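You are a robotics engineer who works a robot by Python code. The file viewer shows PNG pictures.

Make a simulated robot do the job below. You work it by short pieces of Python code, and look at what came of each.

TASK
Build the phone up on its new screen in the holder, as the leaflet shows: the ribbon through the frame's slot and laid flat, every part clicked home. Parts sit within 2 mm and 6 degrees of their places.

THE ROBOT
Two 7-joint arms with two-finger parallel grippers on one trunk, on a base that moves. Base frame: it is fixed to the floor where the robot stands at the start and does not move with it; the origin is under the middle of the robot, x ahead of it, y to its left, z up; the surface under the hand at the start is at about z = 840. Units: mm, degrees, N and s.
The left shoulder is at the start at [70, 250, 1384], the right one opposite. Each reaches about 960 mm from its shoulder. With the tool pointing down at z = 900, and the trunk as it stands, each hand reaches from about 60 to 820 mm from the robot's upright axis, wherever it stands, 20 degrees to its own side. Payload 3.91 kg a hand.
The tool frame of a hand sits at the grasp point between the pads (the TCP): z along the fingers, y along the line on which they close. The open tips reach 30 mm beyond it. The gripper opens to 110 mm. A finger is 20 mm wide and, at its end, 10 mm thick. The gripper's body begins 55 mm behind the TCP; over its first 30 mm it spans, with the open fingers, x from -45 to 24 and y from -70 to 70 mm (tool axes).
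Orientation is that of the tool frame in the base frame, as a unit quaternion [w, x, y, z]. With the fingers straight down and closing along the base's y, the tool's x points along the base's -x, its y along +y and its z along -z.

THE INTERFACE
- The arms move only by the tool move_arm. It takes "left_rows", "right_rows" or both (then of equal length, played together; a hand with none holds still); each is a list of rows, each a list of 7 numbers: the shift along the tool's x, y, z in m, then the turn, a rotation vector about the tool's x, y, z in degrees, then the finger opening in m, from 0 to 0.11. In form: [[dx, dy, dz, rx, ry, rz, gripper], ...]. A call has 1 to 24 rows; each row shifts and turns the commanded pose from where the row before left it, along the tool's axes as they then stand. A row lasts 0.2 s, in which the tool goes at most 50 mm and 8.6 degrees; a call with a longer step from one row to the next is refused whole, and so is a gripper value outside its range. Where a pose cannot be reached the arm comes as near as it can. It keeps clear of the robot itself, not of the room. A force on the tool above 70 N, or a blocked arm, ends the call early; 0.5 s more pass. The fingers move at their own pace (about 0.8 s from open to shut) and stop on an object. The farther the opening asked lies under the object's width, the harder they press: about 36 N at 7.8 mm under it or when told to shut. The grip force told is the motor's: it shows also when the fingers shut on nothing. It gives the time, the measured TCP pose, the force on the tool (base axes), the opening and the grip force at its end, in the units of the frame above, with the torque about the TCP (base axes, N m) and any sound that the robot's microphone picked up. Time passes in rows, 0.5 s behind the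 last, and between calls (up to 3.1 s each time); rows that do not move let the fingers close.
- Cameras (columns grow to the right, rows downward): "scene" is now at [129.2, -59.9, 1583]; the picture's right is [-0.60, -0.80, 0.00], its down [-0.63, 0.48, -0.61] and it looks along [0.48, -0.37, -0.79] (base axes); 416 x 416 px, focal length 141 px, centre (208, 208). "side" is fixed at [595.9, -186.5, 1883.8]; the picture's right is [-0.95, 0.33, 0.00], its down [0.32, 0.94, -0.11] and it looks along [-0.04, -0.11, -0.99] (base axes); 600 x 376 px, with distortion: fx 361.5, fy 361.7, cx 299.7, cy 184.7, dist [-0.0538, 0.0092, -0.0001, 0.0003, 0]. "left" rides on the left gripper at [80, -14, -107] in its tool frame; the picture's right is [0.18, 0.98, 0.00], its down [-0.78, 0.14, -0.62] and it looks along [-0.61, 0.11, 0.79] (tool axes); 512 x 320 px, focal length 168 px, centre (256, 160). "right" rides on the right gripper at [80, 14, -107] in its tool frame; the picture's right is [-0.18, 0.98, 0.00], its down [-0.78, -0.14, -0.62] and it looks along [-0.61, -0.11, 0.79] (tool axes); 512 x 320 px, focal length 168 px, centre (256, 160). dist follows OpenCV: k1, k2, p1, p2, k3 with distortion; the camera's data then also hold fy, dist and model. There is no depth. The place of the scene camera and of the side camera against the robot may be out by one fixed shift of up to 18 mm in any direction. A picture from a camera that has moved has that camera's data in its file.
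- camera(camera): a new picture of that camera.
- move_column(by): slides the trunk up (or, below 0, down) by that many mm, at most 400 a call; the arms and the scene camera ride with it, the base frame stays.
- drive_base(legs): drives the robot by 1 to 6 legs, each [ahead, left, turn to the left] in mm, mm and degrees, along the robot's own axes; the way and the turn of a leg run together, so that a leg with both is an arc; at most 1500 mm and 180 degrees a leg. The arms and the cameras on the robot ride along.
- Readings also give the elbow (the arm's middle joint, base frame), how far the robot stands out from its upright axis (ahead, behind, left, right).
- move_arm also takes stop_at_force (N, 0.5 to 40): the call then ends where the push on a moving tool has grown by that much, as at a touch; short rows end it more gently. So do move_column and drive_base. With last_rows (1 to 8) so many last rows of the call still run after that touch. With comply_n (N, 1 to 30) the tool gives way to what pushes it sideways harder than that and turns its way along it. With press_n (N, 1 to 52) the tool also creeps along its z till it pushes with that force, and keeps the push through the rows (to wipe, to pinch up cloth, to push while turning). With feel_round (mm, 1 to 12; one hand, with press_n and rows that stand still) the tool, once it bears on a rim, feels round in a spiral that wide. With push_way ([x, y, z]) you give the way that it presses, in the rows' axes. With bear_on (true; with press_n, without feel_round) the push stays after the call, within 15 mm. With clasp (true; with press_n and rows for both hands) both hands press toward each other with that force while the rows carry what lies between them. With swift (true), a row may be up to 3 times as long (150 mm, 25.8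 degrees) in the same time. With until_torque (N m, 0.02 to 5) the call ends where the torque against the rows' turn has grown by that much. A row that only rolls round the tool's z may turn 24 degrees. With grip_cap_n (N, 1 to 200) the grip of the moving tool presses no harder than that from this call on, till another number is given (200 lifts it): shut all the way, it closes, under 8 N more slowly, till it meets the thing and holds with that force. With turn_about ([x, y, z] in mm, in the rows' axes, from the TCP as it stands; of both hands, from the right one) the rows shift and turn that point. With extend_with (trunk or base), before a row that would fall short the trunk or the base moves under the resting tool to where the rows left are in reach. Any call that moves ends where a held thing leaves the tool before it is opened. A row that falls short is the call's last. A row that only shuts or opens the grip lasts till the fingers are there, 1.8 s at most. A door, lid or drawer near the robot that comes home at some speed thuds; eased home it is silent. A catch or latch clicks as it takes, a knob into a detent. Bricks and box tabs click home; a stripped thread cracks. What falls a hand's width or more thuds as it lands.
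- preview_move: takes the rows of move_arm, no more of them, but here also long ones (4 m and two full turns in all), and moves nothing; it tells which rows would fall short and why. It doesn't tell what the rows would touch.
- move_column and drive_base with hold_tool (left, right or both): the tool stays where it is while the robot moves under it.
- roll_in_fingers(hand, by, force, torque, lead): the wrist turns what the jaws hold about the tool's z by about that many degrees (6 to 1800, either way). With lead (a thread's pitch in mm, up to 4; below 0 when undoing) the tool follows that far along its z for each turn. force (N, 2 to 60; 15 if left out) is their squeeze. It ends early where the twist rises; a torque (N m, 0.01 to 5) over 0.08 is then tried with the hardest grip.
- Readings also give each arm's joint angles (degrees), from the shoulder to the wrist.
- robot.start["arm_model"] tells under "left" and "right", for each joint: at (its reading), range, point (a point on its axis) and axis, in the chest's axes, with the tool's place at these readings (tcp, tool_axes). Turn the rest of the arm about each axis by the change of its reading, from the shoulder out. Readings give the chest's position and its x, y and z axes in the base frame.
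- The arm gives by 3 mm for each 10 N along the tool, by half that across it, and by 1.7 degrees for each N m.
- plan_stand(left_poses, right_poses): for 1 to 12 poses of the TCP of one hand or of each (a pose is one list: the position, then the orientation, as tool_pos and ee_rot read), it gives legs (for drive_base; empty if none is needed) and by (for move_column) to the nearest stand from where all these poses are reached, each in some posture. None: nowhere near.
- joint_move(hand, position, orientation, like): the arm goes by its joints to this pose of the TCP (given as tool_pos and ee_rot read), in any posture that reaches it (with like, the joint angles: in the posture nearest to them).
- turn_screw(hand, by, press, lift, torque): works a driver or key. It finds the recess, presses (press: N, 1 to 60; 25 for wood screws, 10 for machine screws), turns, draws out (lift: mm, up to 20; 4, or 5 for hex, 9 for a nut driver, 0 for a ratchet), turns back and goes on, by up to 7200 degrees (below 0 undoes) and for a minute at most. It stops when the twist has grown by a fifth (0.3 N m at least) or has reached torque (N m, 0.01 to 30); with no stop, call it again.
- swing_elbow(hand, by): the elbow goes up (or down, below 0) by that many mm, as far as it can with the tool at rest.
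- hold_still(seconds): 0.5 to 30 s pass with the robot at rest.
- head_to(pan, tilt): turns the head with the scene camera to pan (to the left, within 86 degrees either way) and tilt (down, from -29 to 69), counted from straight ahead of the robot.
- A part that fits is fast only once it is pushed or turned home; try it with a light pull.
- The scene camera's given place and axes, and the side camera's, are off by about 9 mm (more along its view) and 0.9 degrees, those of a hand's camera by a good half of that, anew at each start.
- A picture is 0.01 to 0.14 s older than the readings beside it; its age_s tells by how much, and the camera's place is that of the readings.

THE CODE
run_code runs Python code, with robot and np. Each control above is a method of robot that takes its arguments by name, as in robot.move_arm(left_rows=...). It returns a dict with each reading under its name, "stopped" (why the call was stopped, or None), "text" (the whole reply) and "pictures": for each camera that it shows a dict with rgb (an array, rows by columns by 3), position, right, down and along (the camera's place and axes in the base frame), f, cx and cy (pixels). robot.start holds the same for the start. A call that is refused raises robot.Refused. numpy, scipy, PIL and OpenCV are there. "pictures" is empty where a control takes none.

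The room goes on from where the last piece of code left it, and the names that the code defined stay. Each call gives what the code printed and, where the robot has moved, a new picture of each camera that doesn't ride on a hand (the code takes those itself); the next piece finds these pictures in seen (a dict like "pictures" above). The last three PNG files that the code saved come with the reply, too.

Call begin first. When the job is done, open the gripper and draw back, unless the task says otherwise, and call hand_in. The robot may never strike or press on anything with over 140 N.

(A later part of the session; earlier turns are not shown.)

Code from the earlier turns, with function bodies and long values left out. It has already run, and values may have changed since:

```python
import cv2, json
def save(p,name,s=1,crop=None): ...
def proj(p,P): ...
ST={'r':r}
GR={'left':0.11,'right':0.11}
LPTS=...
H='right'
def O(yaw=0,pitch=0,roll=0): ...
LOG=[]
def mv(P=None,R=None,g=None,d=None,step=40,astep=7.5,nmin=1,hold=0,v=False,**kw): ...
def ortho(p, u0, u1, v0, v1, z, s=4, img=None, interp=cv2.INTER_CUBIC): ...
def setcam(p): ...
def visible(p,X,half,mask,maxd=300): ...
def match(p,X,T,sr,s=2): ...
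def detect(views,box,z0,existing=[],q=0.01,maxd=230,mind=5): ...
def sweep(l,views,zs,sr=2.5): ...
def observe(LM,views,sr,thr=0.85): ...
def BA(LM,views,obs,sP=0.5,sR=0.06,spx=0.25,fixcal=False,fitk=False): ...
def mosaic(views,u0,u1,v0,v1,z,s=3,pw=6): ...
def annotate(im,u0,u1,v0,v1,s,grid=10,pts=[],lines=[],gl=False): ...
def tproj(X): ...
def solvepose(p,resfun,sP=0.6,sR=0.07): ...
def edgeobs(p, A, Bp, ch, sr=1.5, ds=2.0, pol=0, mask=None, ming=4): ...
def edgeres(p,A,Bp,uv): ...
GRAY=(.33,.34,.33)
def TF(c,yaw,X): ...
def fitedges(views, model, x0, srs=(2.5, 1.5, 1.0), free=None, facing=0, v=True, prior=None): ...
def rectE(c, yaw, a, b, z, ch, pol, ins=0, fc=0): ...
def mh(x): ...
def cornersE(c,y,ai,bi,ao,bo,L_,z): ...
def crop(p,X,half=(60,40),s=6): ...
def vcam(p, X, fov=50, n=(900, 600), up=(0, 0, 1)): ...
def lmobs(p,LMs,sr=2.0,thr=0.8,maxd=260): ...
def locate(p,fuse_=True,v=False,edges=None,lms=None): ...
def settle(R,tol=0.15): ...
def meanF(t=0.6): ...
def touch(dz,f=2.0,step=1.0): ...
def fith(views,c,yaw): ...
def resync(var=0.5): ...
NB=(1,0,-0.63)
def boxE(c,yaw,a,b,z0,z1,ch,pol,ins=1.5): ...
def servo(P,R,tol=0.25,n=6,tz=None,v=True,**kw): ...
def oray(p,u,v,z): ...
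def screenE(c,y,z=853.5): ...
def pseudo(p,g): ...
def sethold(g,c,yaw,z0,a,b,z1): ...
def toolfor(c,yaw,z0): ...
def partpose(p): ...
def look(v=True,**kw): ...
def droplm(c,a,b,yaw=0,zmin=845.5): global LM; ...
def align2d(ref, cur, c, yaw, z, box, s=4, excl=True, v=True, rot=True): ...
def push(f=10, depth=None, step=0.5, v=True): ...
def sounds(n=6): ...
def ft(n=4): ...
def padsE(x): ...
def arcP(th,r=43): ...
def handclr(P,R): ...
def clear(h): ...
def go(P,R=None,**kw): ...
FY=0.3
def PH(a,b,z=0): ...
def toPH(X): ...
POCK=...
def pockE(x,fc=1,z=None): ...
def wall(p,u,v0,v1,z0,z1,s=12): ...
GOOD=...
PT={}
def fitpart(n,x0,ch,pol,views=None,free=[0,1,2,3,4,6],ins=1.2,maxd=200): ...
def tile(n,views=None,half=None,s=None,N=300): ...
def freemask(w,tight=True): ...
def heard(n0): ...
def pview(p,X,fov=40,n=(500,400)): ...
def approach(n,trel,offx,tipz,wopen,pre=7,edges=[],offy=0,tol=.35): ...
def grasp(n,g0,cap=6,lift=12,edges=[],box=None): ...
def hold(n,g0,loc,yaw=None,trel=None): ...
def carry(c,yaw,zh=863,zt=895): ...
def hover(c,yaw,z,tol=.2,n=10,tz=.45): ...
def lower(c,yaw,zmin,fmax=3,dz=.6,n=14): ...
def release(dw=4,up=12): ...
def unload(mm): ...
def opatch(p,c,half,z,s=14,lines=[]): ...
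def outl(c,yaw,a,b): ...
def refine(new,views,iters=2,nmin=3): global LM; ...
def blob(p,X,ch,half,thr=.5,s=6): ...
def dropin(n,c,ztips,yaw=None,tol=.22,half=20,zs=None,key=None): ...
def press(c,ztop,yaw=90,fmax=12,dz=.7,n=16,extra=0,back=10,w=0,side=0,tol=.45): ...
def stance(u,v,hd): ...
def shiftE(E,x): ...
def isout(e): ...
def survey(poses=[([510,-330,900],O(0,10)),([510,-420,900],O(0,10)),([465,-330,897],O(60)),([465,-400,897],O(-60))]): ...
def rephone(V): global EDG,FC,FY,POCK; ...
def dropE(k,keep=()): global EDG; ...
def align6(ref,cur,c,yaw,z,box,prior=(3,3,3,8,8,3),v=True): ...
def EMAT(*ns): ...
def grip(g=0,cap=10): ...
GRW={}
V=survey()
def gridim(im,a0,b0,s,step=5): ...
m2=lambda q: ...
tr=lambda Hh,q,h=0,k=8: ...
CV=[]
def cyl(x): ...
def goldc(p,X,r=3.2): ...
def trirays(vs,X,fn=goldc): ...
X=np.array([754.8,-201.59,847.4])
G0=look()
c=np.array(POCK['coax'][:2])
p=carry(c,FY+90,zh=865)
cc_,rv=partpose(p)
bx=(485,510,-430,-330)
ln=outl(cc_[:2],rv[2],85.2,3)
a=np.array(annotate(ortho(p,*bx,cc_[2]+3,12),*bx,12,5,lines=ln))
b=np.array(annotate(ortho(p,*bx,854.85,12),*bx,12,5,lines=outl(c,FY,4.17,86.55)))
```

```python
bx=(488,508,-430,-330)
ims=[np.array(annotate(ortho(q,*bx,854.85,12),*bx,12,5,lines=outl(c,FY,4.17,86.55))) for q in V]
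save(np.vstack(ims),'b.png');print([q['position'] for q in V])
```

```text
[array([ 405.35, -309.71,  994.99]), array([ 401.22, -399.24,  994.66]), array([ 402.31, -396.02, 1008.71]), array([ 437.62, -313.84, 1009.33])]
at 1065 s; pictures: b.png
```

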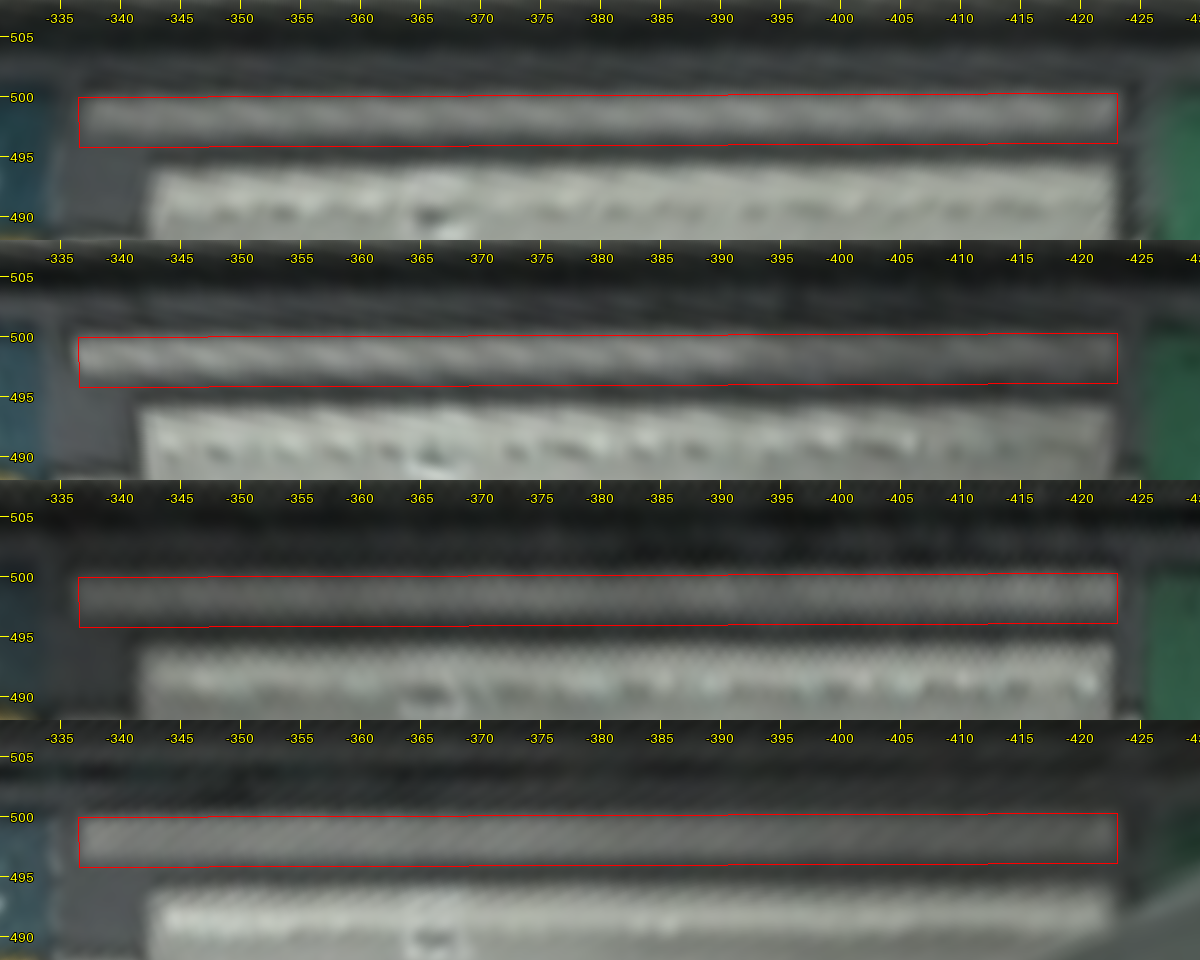

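```python
dropE('coax')
c=np.array(POCK['coax'][:2])+[.05,0]
p=dropin('coax',c,862.0,yaw=FY+90,half=48,tol=.2)
bx=(485,510,-430,-330)
save(np.array(annotate(ortho(p,*bx,857.8,12),*bx,12,5,lines=outl(c,FY,3,85.2))),'c.png')
```

```text
servo n 8 err [ 0.01  0.3  -0.71] ang [-0.23 -0.36  0.29] sd [0.05 0.06 0.1 ]
part [ 498.29 -379.66  860.2 ] [-0.45  0.2  90.52]
servo n 7 err [ 0.03 -0.13  0.  ] ang [-0.04  0.23 -0.28] sd [0.05 0.06 0.1 ]
part [ 498.   -380.03  860.9 ] [ 0.02  0.1  90.02]
loc [ 497.91 -373.74  904.32] d [-0.49  0.26  0.07 -0.04 -0.05 -0.03] sd [0.06 0.07 0.11] lm 15 edges 20 med 0.31
[]
at 1079 s; pictures: scene, side, b.png, c.png
```

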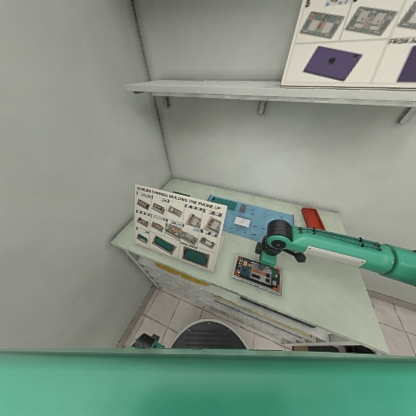

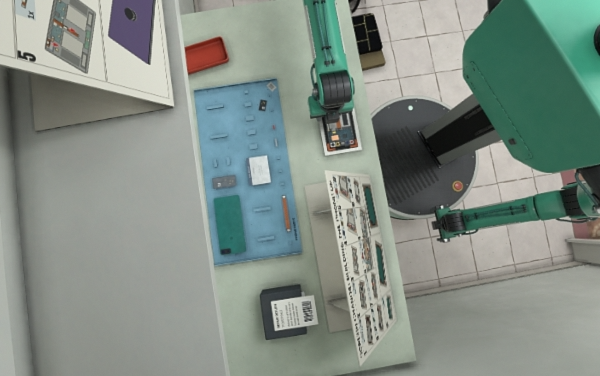

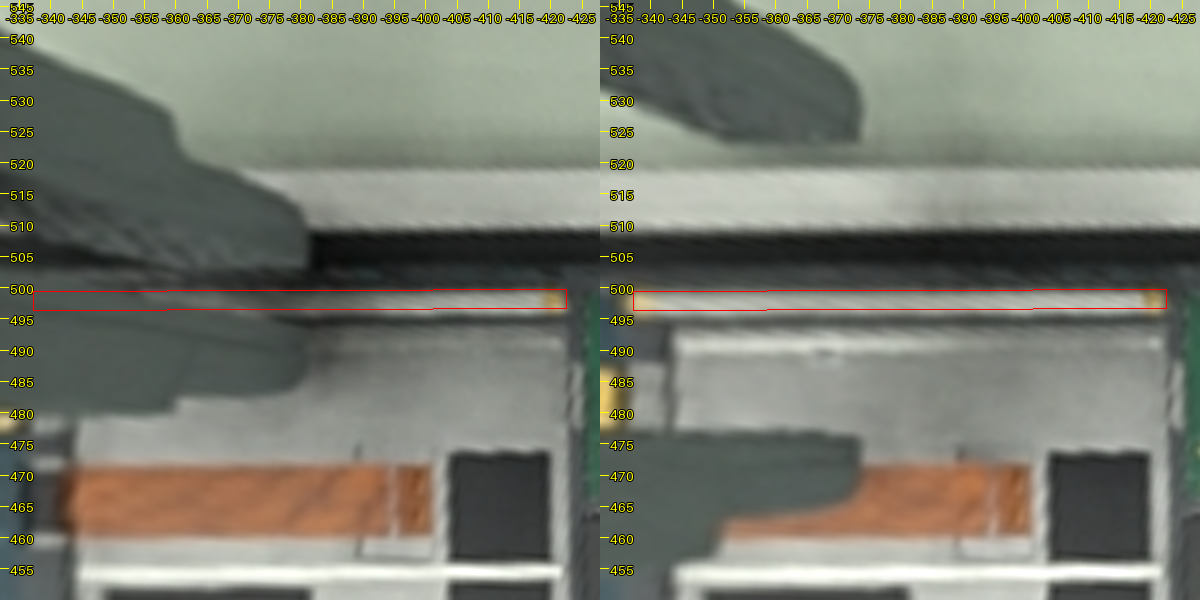

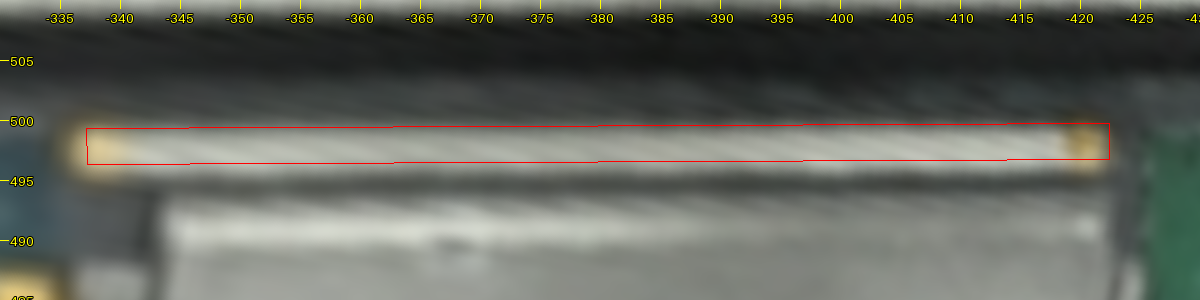

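```python
W=[p]
for P,o in [([500,-345,900],O(45)),([520,-345,897],O(0,10)),([520,-410,897],O(0,10))]:
    go(P,o,g=0,hold=1);W.append(look(False))
e1=trirays(W,[498,-339,857.8]);e2=trirays(W,[498.1,-420.5,857.8]);print(e1,e2)
bx=(485,510,-430,-330)
save(np.vstack([np.array(annotate(ortho(q,*bx,857.8,12),*bx,12,5,lines=outl(c,FY,3,85.2))) for q in W[1:]]),'c.png')
```

```text
[ 497.46 -338.03  857.8 ] [ 0.1   0.62 -0.78]
   [ 497.69 -338.45  857.8 ] [ 0.53 -0.1  -0.84]
   [ 497.5  -338.21  857.8 ] [ 0.51  0.31 -0.8 ]
   [ 497.77 -420.43  857.8 ] [ 0.13  0.26 -0.96]
   [ 497.93 -420.62  857.8 ] [ 0.43 -0.15 -0.89]
   [ 498.   -421.07  857.8 ] [ 0.46 -0.52 -0.72]
   [ 497.92 -420.74  857.8 ] [ 0.52 -0.19 -0.83]
[ 497.35 -338.37  858.22] [ 497.64 -420.59  858.36]
at 1085 s; pictures: scene, side, c.png
```

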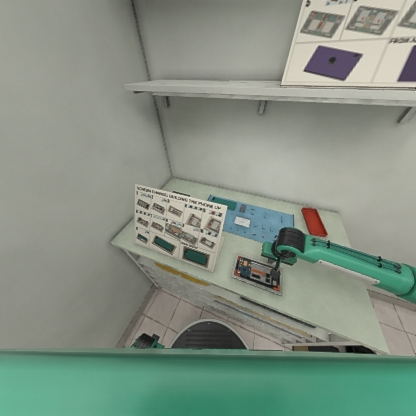

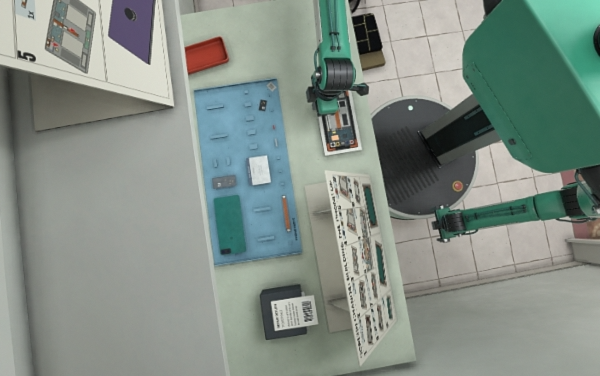

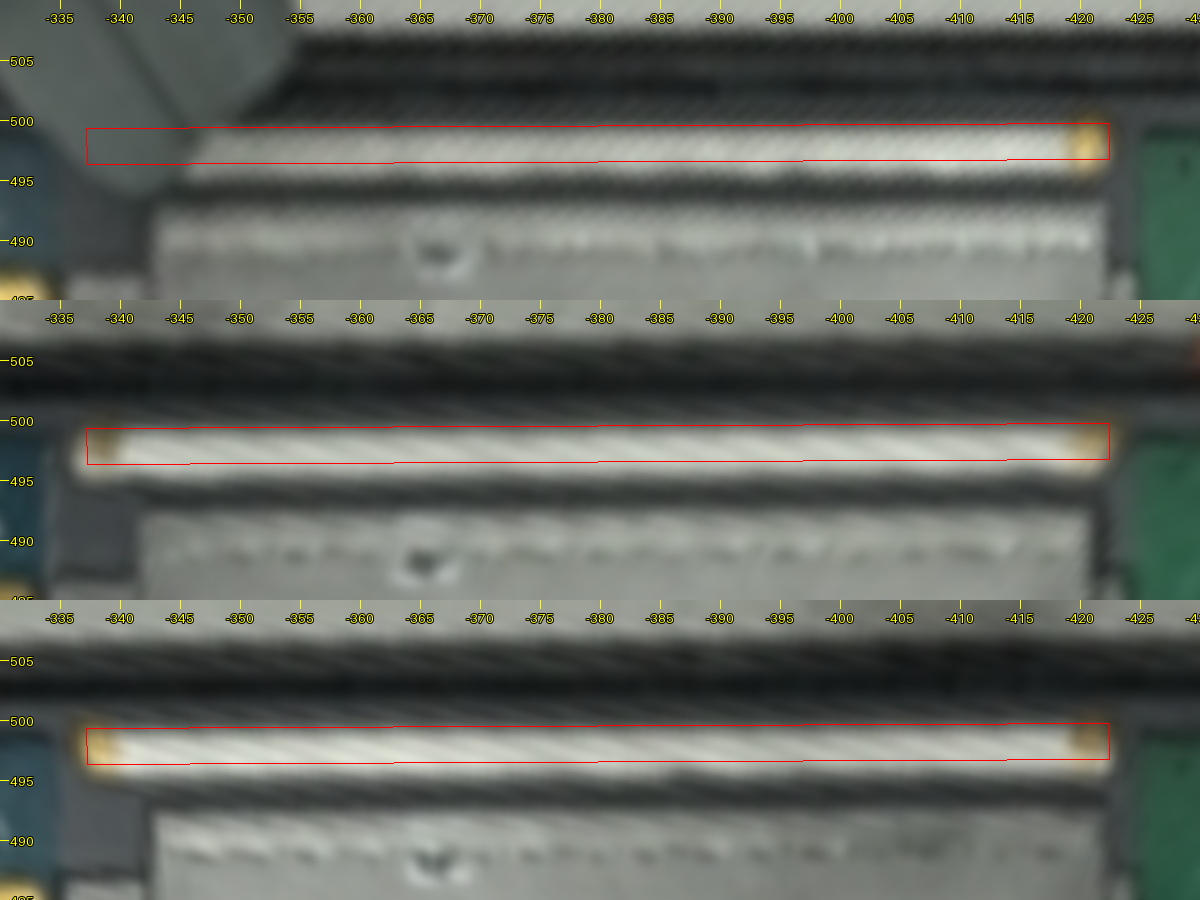

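```python
p=press([489.8,-379.7],858.0,yaw=0,fmax=12,tol=.35)
```

```text
tip z 858.65 dxy [0.51 0.77] F [-0.04 -0.28  0.18] []
  tip z 858.09 dxy [0.53 0.43] F [-0.1   0.21  0.99] []
  tip z 858.14 dxy [0.72 0.46] F [ 0.4  -0.49  2.33] ['heard: snap']
heard ['heard: snap']
at 1093 s; pictures: scene, side
```

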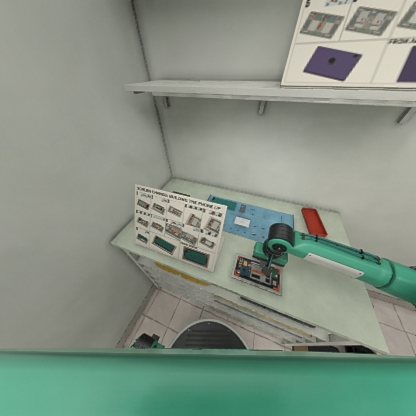

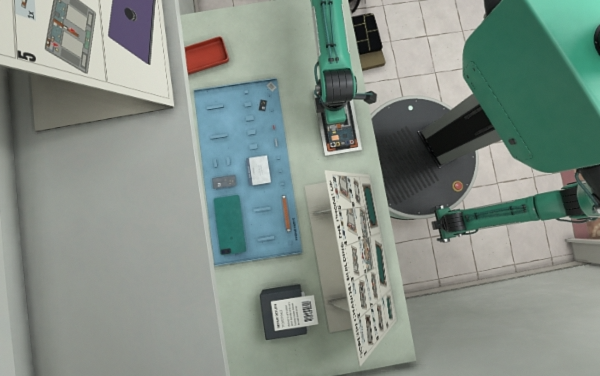

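```python
print([round(handclr(np.array([656,-119,z]),O(90)),1) for z in (881,895,910)])
mv(d=[0,0,22],step=8)
go([560,-380,925],O(45),g=20)
go([720,-300,920],O(90),seg=70)
FV=[]
for P,o in [([720,-150,900],O(90)),([680,-150,895],O(90)),([660,-119,895],O(90)),([660,-85,895],O(90))]:
    go(P,o,seg=40,hold=1,minc=20);FV.append(look());print({k:round(v) for k,v in clear(H).items()})
bx=(635,680,-180,-55)
save(np.array(annotate(mosaic(FV,*bx,852,10),*bx,10,5)),'a.png')
save(np.vstack([np.hstack([FV[i]['rgb'] for i in (0,1)]),np.hstack([FV[i]['rgb'] for i in (2,3)])]),'b.png')
```

```text
[np.float64(0.0), np.float64(0.0), np.float64(0.0)]
loc [ 719.87 -149.37  900.29] d [-0.11  0.78 -0.26 -0.08 -0.04 -0.07] sd [0.07 0.06 0.11] lm 44 edges 0 med 0.46
{'fore': 89, 'upper': 240, 'hand': 61, 'wall': 774, 'table': 207}
loc [ 680.81 -150.84  894.9 ] d [ 0.29 -0.52 -0.04 -0.03 -0.04 -0.03] sd [0.07 0.06 0.1 ] lm 41 edges 0 med 0.3
{'fore': 64, 'upper': 257, 'hand': 22, 'wall': 792, 'table': 196}
Traceback (most recent call last):
  File "code129", line 7, in <module>
    go(P,o,seg=40,hold=1,minc=20);FV.append(look());print({k:round(v) for k,v in clear(H).items()})
    ~~^^^^^^^^^^^^^^^^^^^^^^^^^^^
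  File "code67", line 16, in go
    if min(cs)<14 and min(cs)<cs[0]-.5: raise Exception('would come near leaflet %s'%np.round(cs))
                                        ^^^^^^^^^^^^^^^^^^^^^^^^^^^^^^^^^^^^^^^^^^^^^^^^^^^^^^^^^^
Exception: would come near leaflet [22. 20. 19. 17. 15. 13. 11. 10.  8.  7.  6.  4.]
at 1104 s; pictures: scene, side
```

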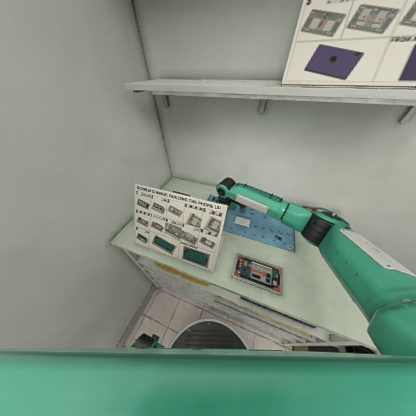

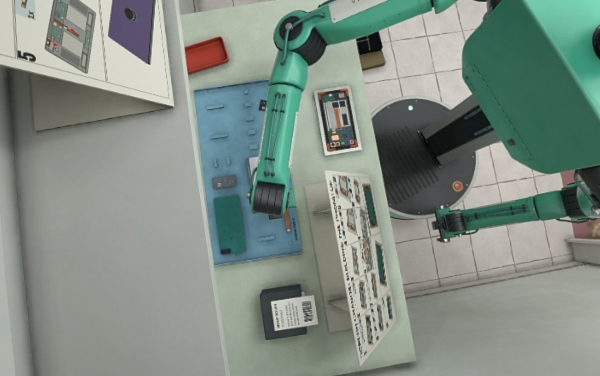

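```python
print(len(LPTS),LPTS.min(0),LPTS.max(0))
def handdet(P,R):
    q=(LPTS-P)@R;out=[]
    for lo,hi in [([-58,-88,-145],[32,88,-55]),([-58,-58,-255],[58,58,-140]),([0,-15,-160],[125,55,-85]),([-12,-70,-55],[12,70,30])]:
        d=np.linalg.norm(np.maximum(0,np.maximum(np.array(lo)-q,q-np.array(hi))),axis=1);i=d.argmin();out.append((round(d[i],1),np.round(LPTS[i]).tolist()))
    return out
for P in ([656,-119,881],[656,-150,881],[656,-160,881]): print(P,handdet(np.array(P),O(90)))
print(np.unique(np.round(LPTS[LPTS[:,0]>560][:,1])))
for u in range(540,620,10): print(u,LPTS[LPTS[:,0]>u][:,2].max() if (LPTS[:,0]>u).any() else None)
s=robot.camera(camera='side')['pictures']['side'];im=s['rgb'][150:376,230:430]
save(cv2.resize(im,None,fx=5,fy=5,interpolation=cv2.INTER_CUBIC),'a.png')
save(np.hstack([cv2.resize(q['rgb'],None,fx=1.5,fy=1.5,interpolation=cv2.INTER_CUBIC) for q in FV]),'b.png')
```

```text
672 [ 396. -180.  845.] [ 586.52  225.   1111.  ]
[656, -119, 881] [(np.float64(0.0), [571.0, -95.0, 945.0]), (np.float64(38.9), [559.0, -95.0, 1025.0]), (np.float64(40.6), [568.0, -95.0, 965.0]), (np.float64(12.3), [583.0, -95.0, 865.0])]
[656, -150, 881] [(np.float64(0.0), [571.0, -95.0, 945.0]), (np.float64(38.9), [559.0, -95.0, 1025.0]), (np.float64(64.0), [568.0, -95.0, 965.0]), (np.float64(43.1), [583.0, -95.0, 865.0])]
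[656, -160, 881] [(np.float64(7.0), [571.0, -95.0, 945.0]), (np.float64(39.5), [559.0, -95.0, 1025.0]), (np.float64(72.8), [568.0, -95.0, 965.0]), (np.float64(53.1), [583.0, -95.0, 865.0])]
[-95. 140.]
540 1111.0
550 1065.0
560 1005.0
570 945.0
580 885.0
590 None
600 None
610 None
at 1104 s; pictures: a.png, b.png
```

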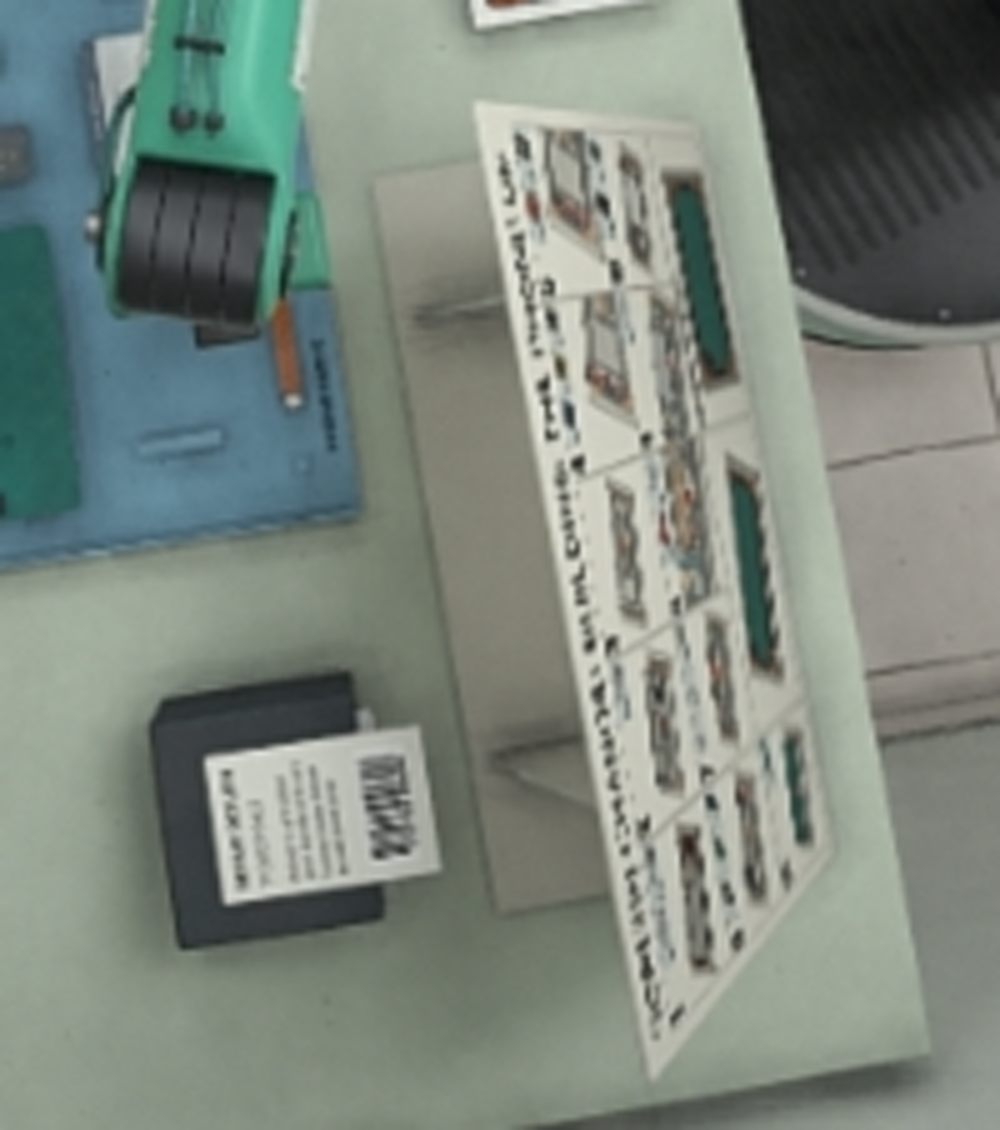

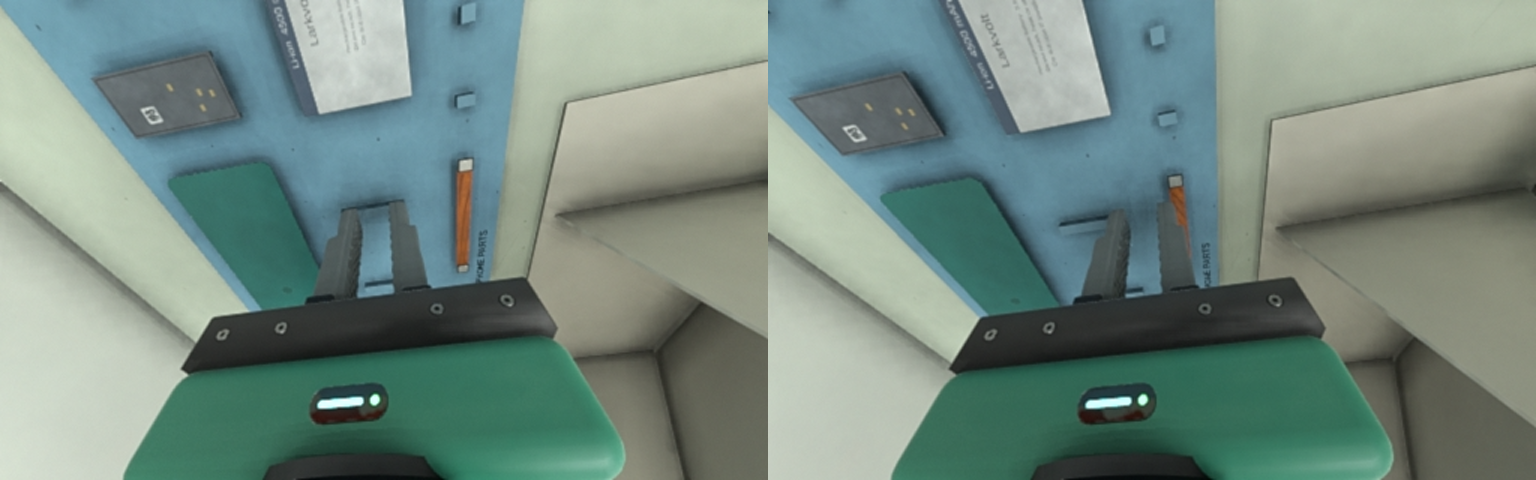

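```python
def ray(p,px):
    d=p['along']+p['right']*(px[0]-p['cx'])/p['f']+p['down']*(px[1]-p['cy'])/p['f'];return d/np.linalg.norm(d)
def tri2(obs):
    A=np.zeros((3,3));b=np.zeros(3)
    for p,px in obs:
        d=ray(p,px);M=np.eye(3)-np.outer(d,d);A+=M;b+=M@p['position']
    return np.linalg.solve(A,b)
a,b=FV
print('foot',tri2([(a,np.array([557,215])/1.5),(b,np.array([509,228])/1.5)]))
n1=np.cross(ray(a,np.array([557,215])/1.5),ray(a,np.array([768,338])/1.5));n2=np.cross(ray(b,np.array([509,228])/1.5),ray(b,np.array([768,432])/1.5))
d=np.cross(n1,n2);print('dir',d/d[2])
for p,pxs in((a,[(557,215),(768,338)]),(b,[(509,228),(768,432)])):
    for px in pxs:
        r_=ray(p,np.array(px)/1.5)
        for v_ in(-100,-95): print(np.round(p['position']+r_*(v_-p['position'][1])/r_[1]),end=' ')
        print()
print('base corner',tri2([(a,np.array([567,103])/1.5),(b,np.array([1273-768,120])/1.5)]))
print(ST['r']['right_joint angles'],[ (j['range']) for j in robot.start['arm_model']['right']['joints']] if 'joints' in robot.start['arm_model']['right'] else robot.start['arm_model']['right'])
```

```text
foot [ 580.58 -107.95  843.88]
dir [-0.25 -0.02  1.  ]
[ 573. -100.  834.] [569. -95. 827.] 
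[ 542. -100.  950.] [536. -95. 948.] 
[ 576. -100.  834.] [573. -95. 828.] 
[ 538. -100.  978.] [533. -95. 977.] 
base corner [ 591.13 -190.05  840.21]
[63.1, 19.5, -74.5, 75.8, 64.2, -88.9, -16.6] {'at': [-19.86, 59.6, 30.04, 113.36, 65.68, -106.85, 6.54], 'range': [[-66.0, 170.0], [-23.0, 147.0], [-147.0, 147.0], [2.0, 144.0], [-164.0, 164.0], [-115.0, 115.0], [-172.0, 172.0]], 'point': [[65.9, -171.3, 0.9], [65.9, -246.9, 1.1], [45.5, -350.5, -55.9], [16.9, -597.4, -186.4], [133.8, -602.2, -159.4], [372.7, -574.5, -85.4], [373.0, -574.7, -140.4]], 'axis': [[0.0, -1.0, 0.0022], [-0.9415, 0.0008, 0.337], [-0.1705, -0.8636, -0.4745], [-0.2197, -0.4361, 0.8727], [0.9494, 0.1101, 0.294], [0.1139, -0.9935, 0.0041], [0.0048, -0.0036, -1.0]], 'slides': [False, False, False, False, False, False, False], 'tcp': [373.6, -575.2, -275.4], 'tool_axes': [[-1.0, 0.0, -0.0048], [0.0, 1.0, -0.0036], [0.0048, -0.0036, -1.0]]}
at 1104 s; pictures: none, as the robot has not moved
```

```python
keep=LPTS[~(np.abs(LPTS[:,1]+95)<.01)|(LPTS[:,0]<500)]
zs_=np.arange(844,1080,8.)
LPTS=np.vstack([keep,np.c_[582-.25*(zs_-844),np.full(len(zs_),-108.),zs_],np.c_[np.linspace(396,546,20),np.full(20,-95.),np.linspace(845,1111,20)]])
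def handclr(P,R):
    q=(LPTS-P)@R
    def bd(lo,hi): return np.linalg.norm(np.maximum(0,np.maximum(np.array(lo)-q,q-np.array(hi))),axis=1).min()
    w=GR[H]*500+26
    return min(bd([-58,-88,-145],[32,88,-85]),bd([-47,-72,-85],[26,72,-55]),bd([-58,-58,-255],[58,58,-140]),bd([0,-15,-160],[125,55,-85]),bd([-12,-w,-55],[12,w,30]))
print([round(handclr(np.array([656,-119,z]),O(90)),1) for z in (881,895,910)])
for P,o in [([672,-119,897],O(90)),([672,-85,897],O(90)),([660,-119,895],O(90))]:
    go(P,o,seg=20,hold=1,minc=15,stop_at_force=5);FV.append(look());print({k:round(v) for k,v in clear(H).items()})
bx=(635,680,-180,-55)
save(np.array(annotate(mosaic(FV,*bx,852,10),*bx,10,5)),'a.png')
save(np.vstack([np.hstack([FV[i]['rgb'] for i in (1,2)]),np.hstack([FV[i]['rgb'] for i in (3,4)])]),'b.png')
```

```text
[np.float64(16.1), np.float64(19.7), np.float64(23.1)]
loc [ 671.29 -118.51  895.85] d [-0.99  0.2  -0.86 -0.03  0.01 -0.05] sd [0.11 0.09 0.2 ] lm 18 edges 0 med 0.61
{'fore': 48, 'upper': 230, 'hand': 35, 'wall': 764, 'table': 193}
loc [673.2  -84.82 897.82] d [ 0.59 -0.14  0.27 -0.    0.    0.03] sd [0.08 0.08 0.14] lm 30 edges 0 med 0.26
{'fore': 34, 'upper': 191, 'hand': 36, 'wall': 726, 'table': 196}
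loc [ 659.97 -119.83  895.98] d [-0.29 -0.45  0.34 -0.05 -0.03 -0.05] sd [0.12 0.09 0.2 ] lm 19 edges 0 med 0.55
{'fore': 38, 'upper': 233, 'hand': 23, 'wall': 767, 'table': 198}
at 1111 s; pictures: scene, side, a.png, b.png
```

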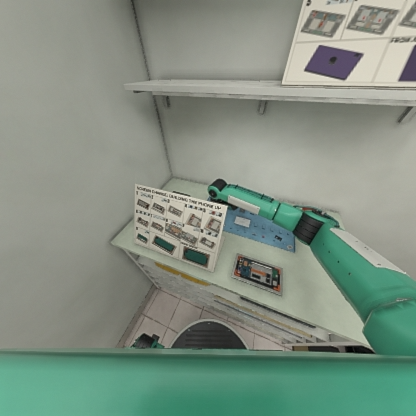

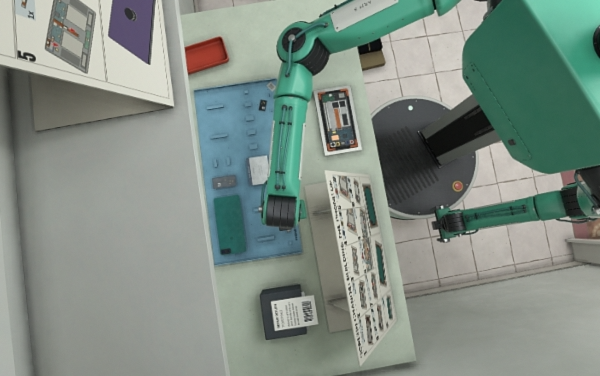

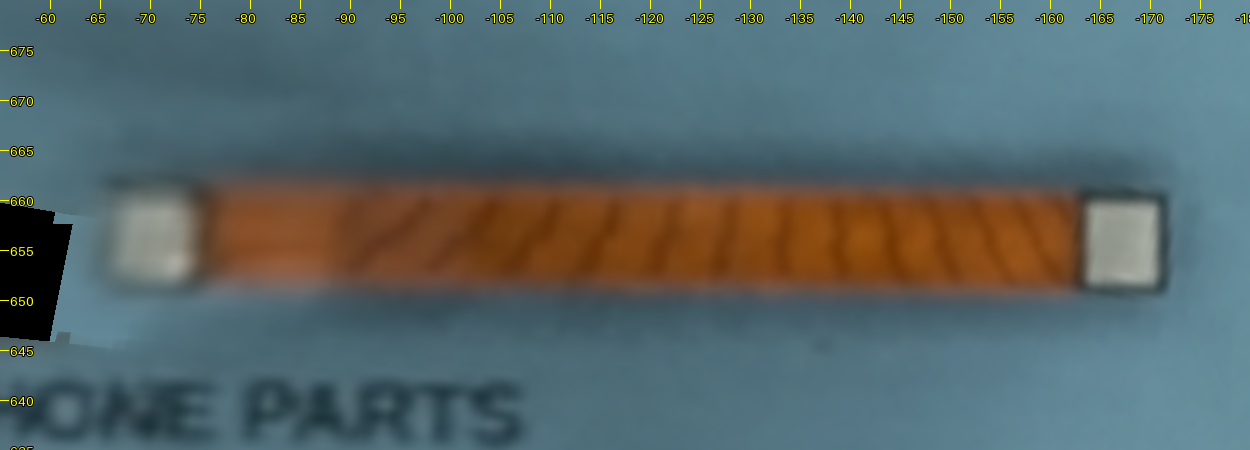

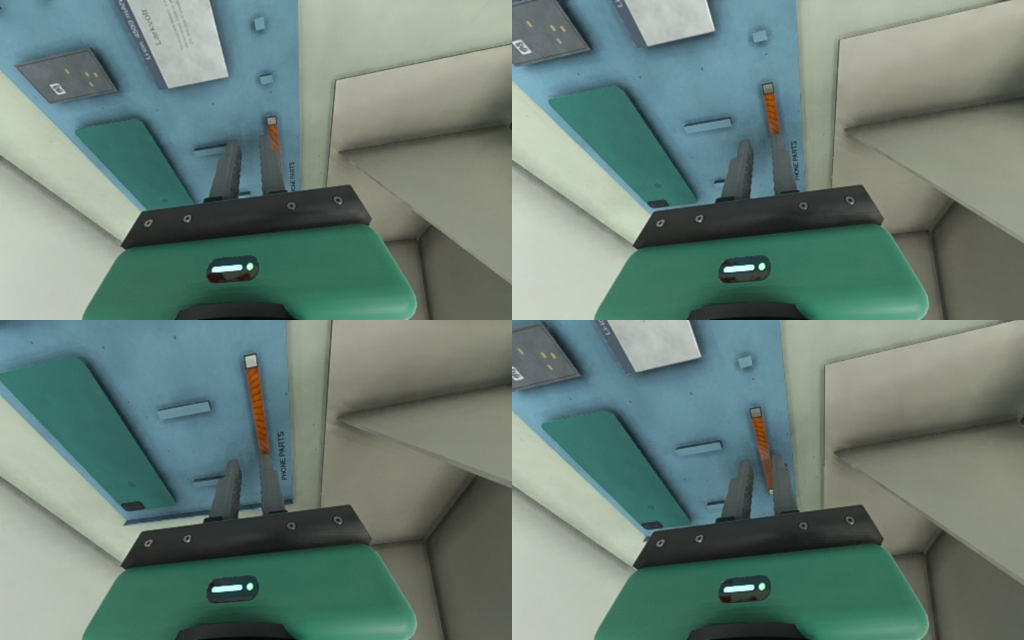

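```python
def greyc(p,X,r=6):
    s=8;im=ortho(p,X[0]-r,X[0]+r,X[1]-r,X[1]+r,X[2],s).astype(float);g=np.minimum(im[...,0],im[...,2]*1.1);
    if (im.sum(2)==0).any(): return None
    t=.8*np.percentile(g,90);g=np.clip(g-t,0,8)
    i,j=np.indices(g.shape);return np.array([X[0]+r-((i*g).sum()/g.sum()+.5)/s,X[1]+r-((j*g).sum()/g.sum()+.5)/s,X[2]])
allv=FV+CV+[q for q in GOOD if np.linalg.norm(q['position']-[656,-119,852])<230]
print(len(allv))
xr=fitedges(allv,lambda x:rectE(x[:2],x[2],x[3],x[4],x[5],NB,1,2)[0::2],[656.2,-119.25,-.5,10.1,84,852],free=[0,2,3,5])
for vv in(-167.2,-71.3):
    print(fitedges(allv,lambda x:rectE(x[:2],-.5,x[2],x[3],x[4],GRAY,1,1),[656.2+(vv+119)*.009,vv,8.6,7.2,853.6],srs=(1.5,1.,1.)))
X=np.array([656,-119,850]);
o=sorted(allv,key=lambda q:abs(q['position'][2]-850)/np.linalg.norm(q['position']-X))
ims=[]
for q in o:
    u=proj(q,np.array([X,[656,-165,850]]))
    if (u>5).all() and (u[:,0]<507).all() and (u[:,1]<315).all() and freemask(q['w'])[int(u[0,1]),int(u[0,0])]: ims.append(vcam(q,X,40,(400,300),up=(0,0,1))[0]);print(q['position'])
    if len(ims)==6: break
while len(ims)<6: ims.append(ims[-1]*0)
save(np.vstack([np.hstack(ims[:3]),np.hstack(ims[3:])]),'a.png')
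```

```text
21
fit [ 656.19 -119.25   -0.55   10.27   84.    851.76] med px 0.034 n [505, 460]
fit [ 655.63 -167.32    7.96    6.92  853.55] med px 0.077 n [32, 32, 32, 32]
[ 655.63 -167.32    7.96    6.92  853.55]
fit [656.58 -71.98   7.8    7.08 853.46] med px 0.101 n [16, 12, 14, 15]
[656.58 -71.98   7.8    7.08 853.46]
[ 746.34 -257.83 1007.45]
[ 700.25 -272.2  1006.68]
[ 679.2  -257.57 1006.32]
[ 699.23 -238.47 1012.43]
[ 657.37 -231.44 1035.31]
[ 638.6  -208.22 1008.55]
at 1111 s; pictures: a.png
```

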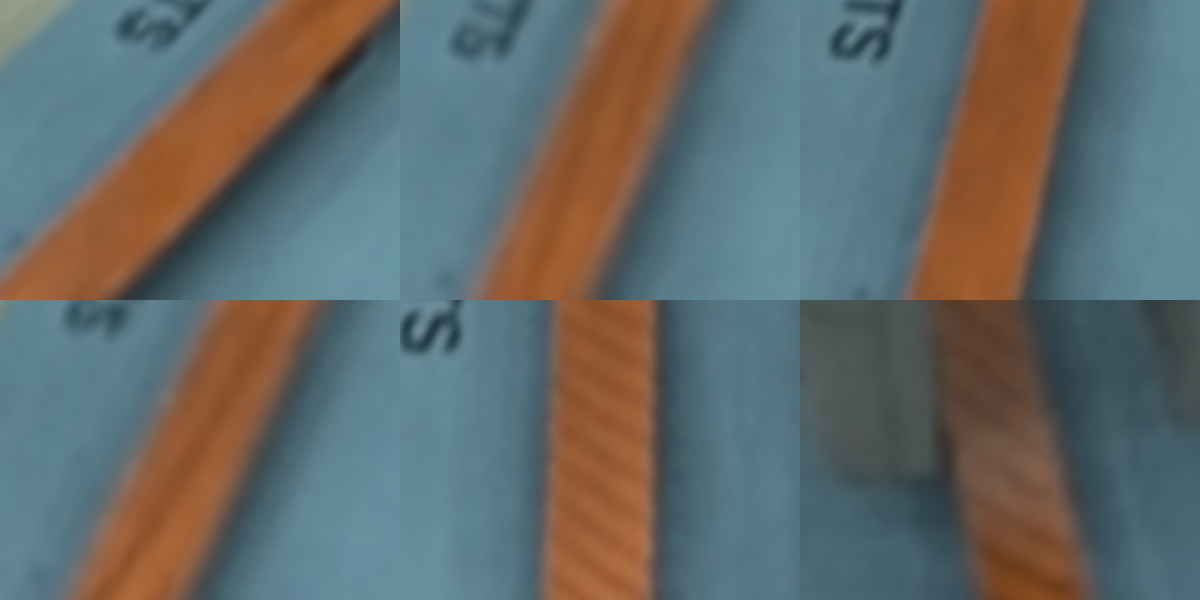

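```python
PT['flex']['x']=np.array([656.17,-119.55,-.55,10.1,103.6,851.4,851.85])
FE=rectE([656.19,-119.5],-.55,10.27,84,851.76,NB,1,2)[0::2]+rectE([655.63,-167.32],-.5,7.96,6.92,853.55,GRAY,1,1)
G0=approach('flex',90,0,850.3,16,pre=8,offy=-.3,tol=.3,edges=FE)
print(G0['Pt'],ft(3),clear(H))
X=np.array([656.17,-119.55,851.8])
save(np.hstack([pview(G0,X,40),pview(G0,X,130)]),'a.png')
```

```text
servo n 6 err [-0.13 -0.02  0.1 ] ang [0.07 0.09 0.18] sd [0.07 0.07 0.16]
[ 656.46 -119.57  880.4 ] (array([-0.16, -0.14,  0.09]), array([-0.  , -0.04, -0.01])) {'fore': np.float64(39.74002452680962), 'upper': np.float64(229.45930254008346), 'hand': np.float64(16.34231581744933), 'wall': np.float64(764.2683692020532), 'table': np.float64(187.4000000000001)}
at 1120 s; pictures: scene, side, a.png
```

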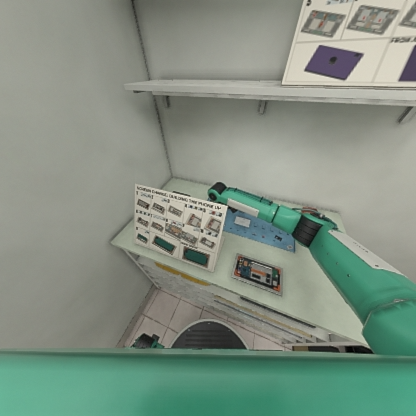

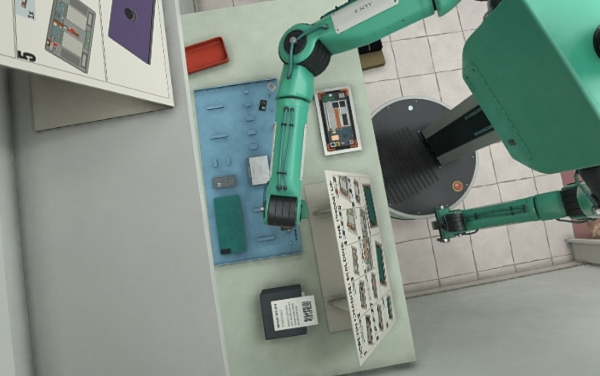

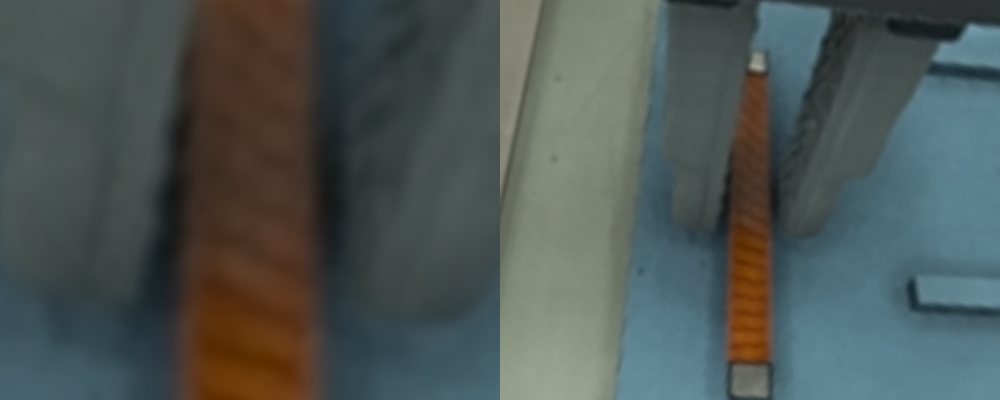

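```python
GRW['w']=10.0
g1,p,loc,loc0=grasp('flex',G0,cap=6,lift=12,box=(-5.5,5.5,-53,-12))
q=pseudo(p,G0)
x6=align6(G0,q,np.array([656.17,-119.55]),-.55,852,(-5,5,-52,-14))
```

```text
ramp 7.4 0.6
P [ 656.39 -119.68  880.46] F [-0.31 -1.07  0.8 ] w 7.4 gf 0.2
P [ 656.8  -119.83  892.83] F [-0.38 -0.17  0.7 ] w 7.7 gf 0.1
drift at grip [ 0.33 -0.23  0.59]
align shift [-1.01 -3.01  0.49] rms 7.8 n 1890
in hand by picture [ 2.98  1.2  29.  ] by grip pose [-0.27  0.62 29.58] yaw -0.062100172609112325
6dof [-0.31 -1.62 -5.07  0.07  9.49  0.57] sd [0.12 0.26 0.42 0.93 1.16 0.32]
at 1126 s; pictures: scene, side, a.png
```

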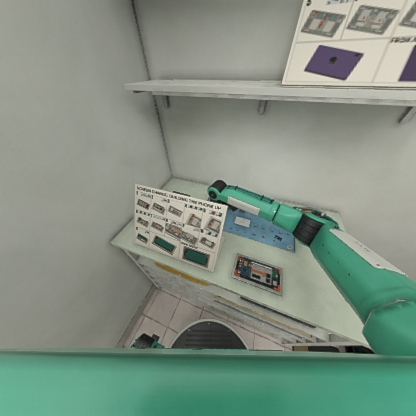

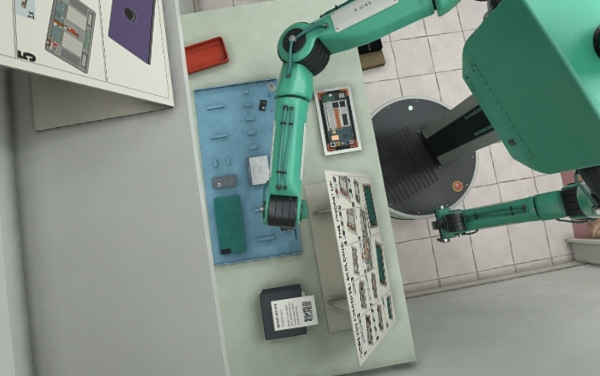

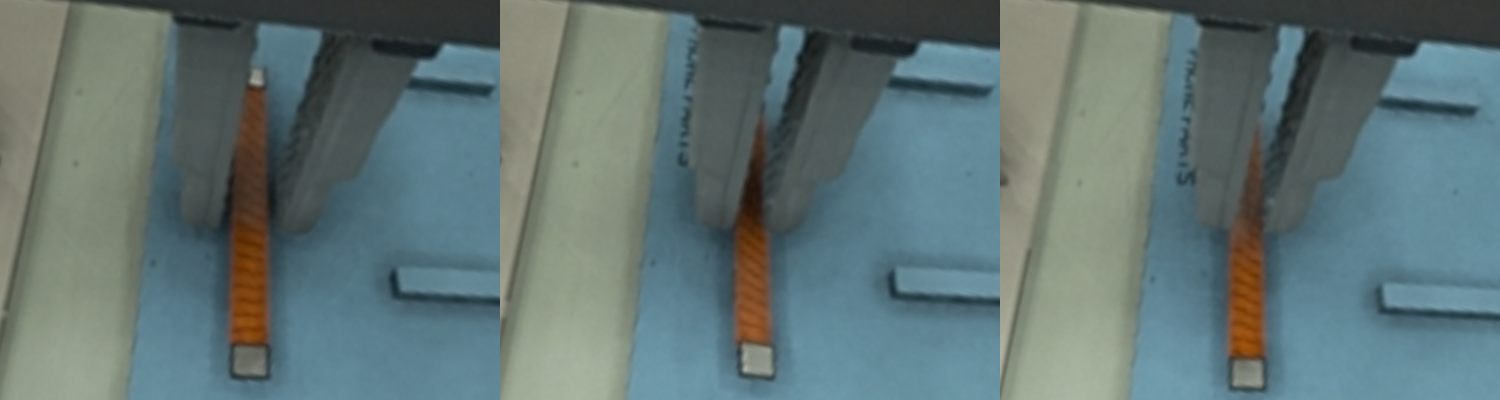

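```python
print(LOG[-4][:900])
mv(g=20,hold=3);pa=look()
go([672,-100,897],O(90),seg=20,hold=1,minc=15,stop_at_force=5);pb=look()
bx=(640,675,-180,-55)
ln=outl(PT['flex']['x'][:2],-.55,10.1,103.6)
save(np.vstack([np.array(annotate(ortho(q,*bx,851.8,10),*bx,10,5,lines=ln)) for q in (g1,pa,pb)]),'a.png')
X=np.array([656.17,-119.55,851.8])
save(np.vstack([np.hstack([vcam(q,X+[0,dv,0],30,(500,400),up=(0,1,0))[0] for q in (G0,g1)]) for dv in (-8,-45)]),'b.png')
```

```text
time_s: 1119.6
left_tool_pos: [77.5, -7.7, 456.3]
left_ee_rot: [-0.014, 0.077, 0.997, 0.028]
left_ft_force: [0.0, 0.8, 0.2]
left_mean force: [-0.05, -0.05, 0.02]
left_wrist_torque: [-0.01, 0.0, 0.0]
left_gripper_width: 110.1
left_grasp_force: 0.2
left_joint angles: [-28.3, 12.6, -15.3, 76.6, 0.4, -47.9, 0.5]
left_elbow: [-171.2, 7.0, 914.6]
right_tool_pos: [623.1, -238.0, 880.6]
right_ee_rot: [0.0, -0.637, 0.771, 0.001]
right_ft_force: [0.2, 0.9, -0.1]
right_mean force: [-0.18, -0.11, 0.09]
right_wrist_torque: [-0.01, -0.04, -0.01]
right_gripper_width: 15.7
right_grasp_force: 0.0
right_joint angles: [62.1, 15.6, -75.7, 74.4, 62.6, -88.3, -13.6]
right_elbow: [451.9, -566.1, 1092.4]
right joints allow a turn about the tool's z of: [220.0, -160.0]
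trunk travel left (down, up): [-706.0, 234.0]
robot x, y, heading: [-16.3, -304.7, 9.6]
stands out: [703.0, 290.0, 403.0, 419.0]
chest position: 
loc [ 656.46 -119.19  891.94] d [-0.64 -0.38  0.04 -0.04 -0.04 -0.05] sd [0.13 0.09 0.19] lm 18 edges 0 med 0.52
loc [672.01 -99.95 897.16] d [-0.5   0.3   0.58  0.01  0.   -0.06] sd [0.1  0.1  0.17] lm 16 edges 0 med 0.19
at 1130 s; pictures: scene, side, a.png, b.png
```

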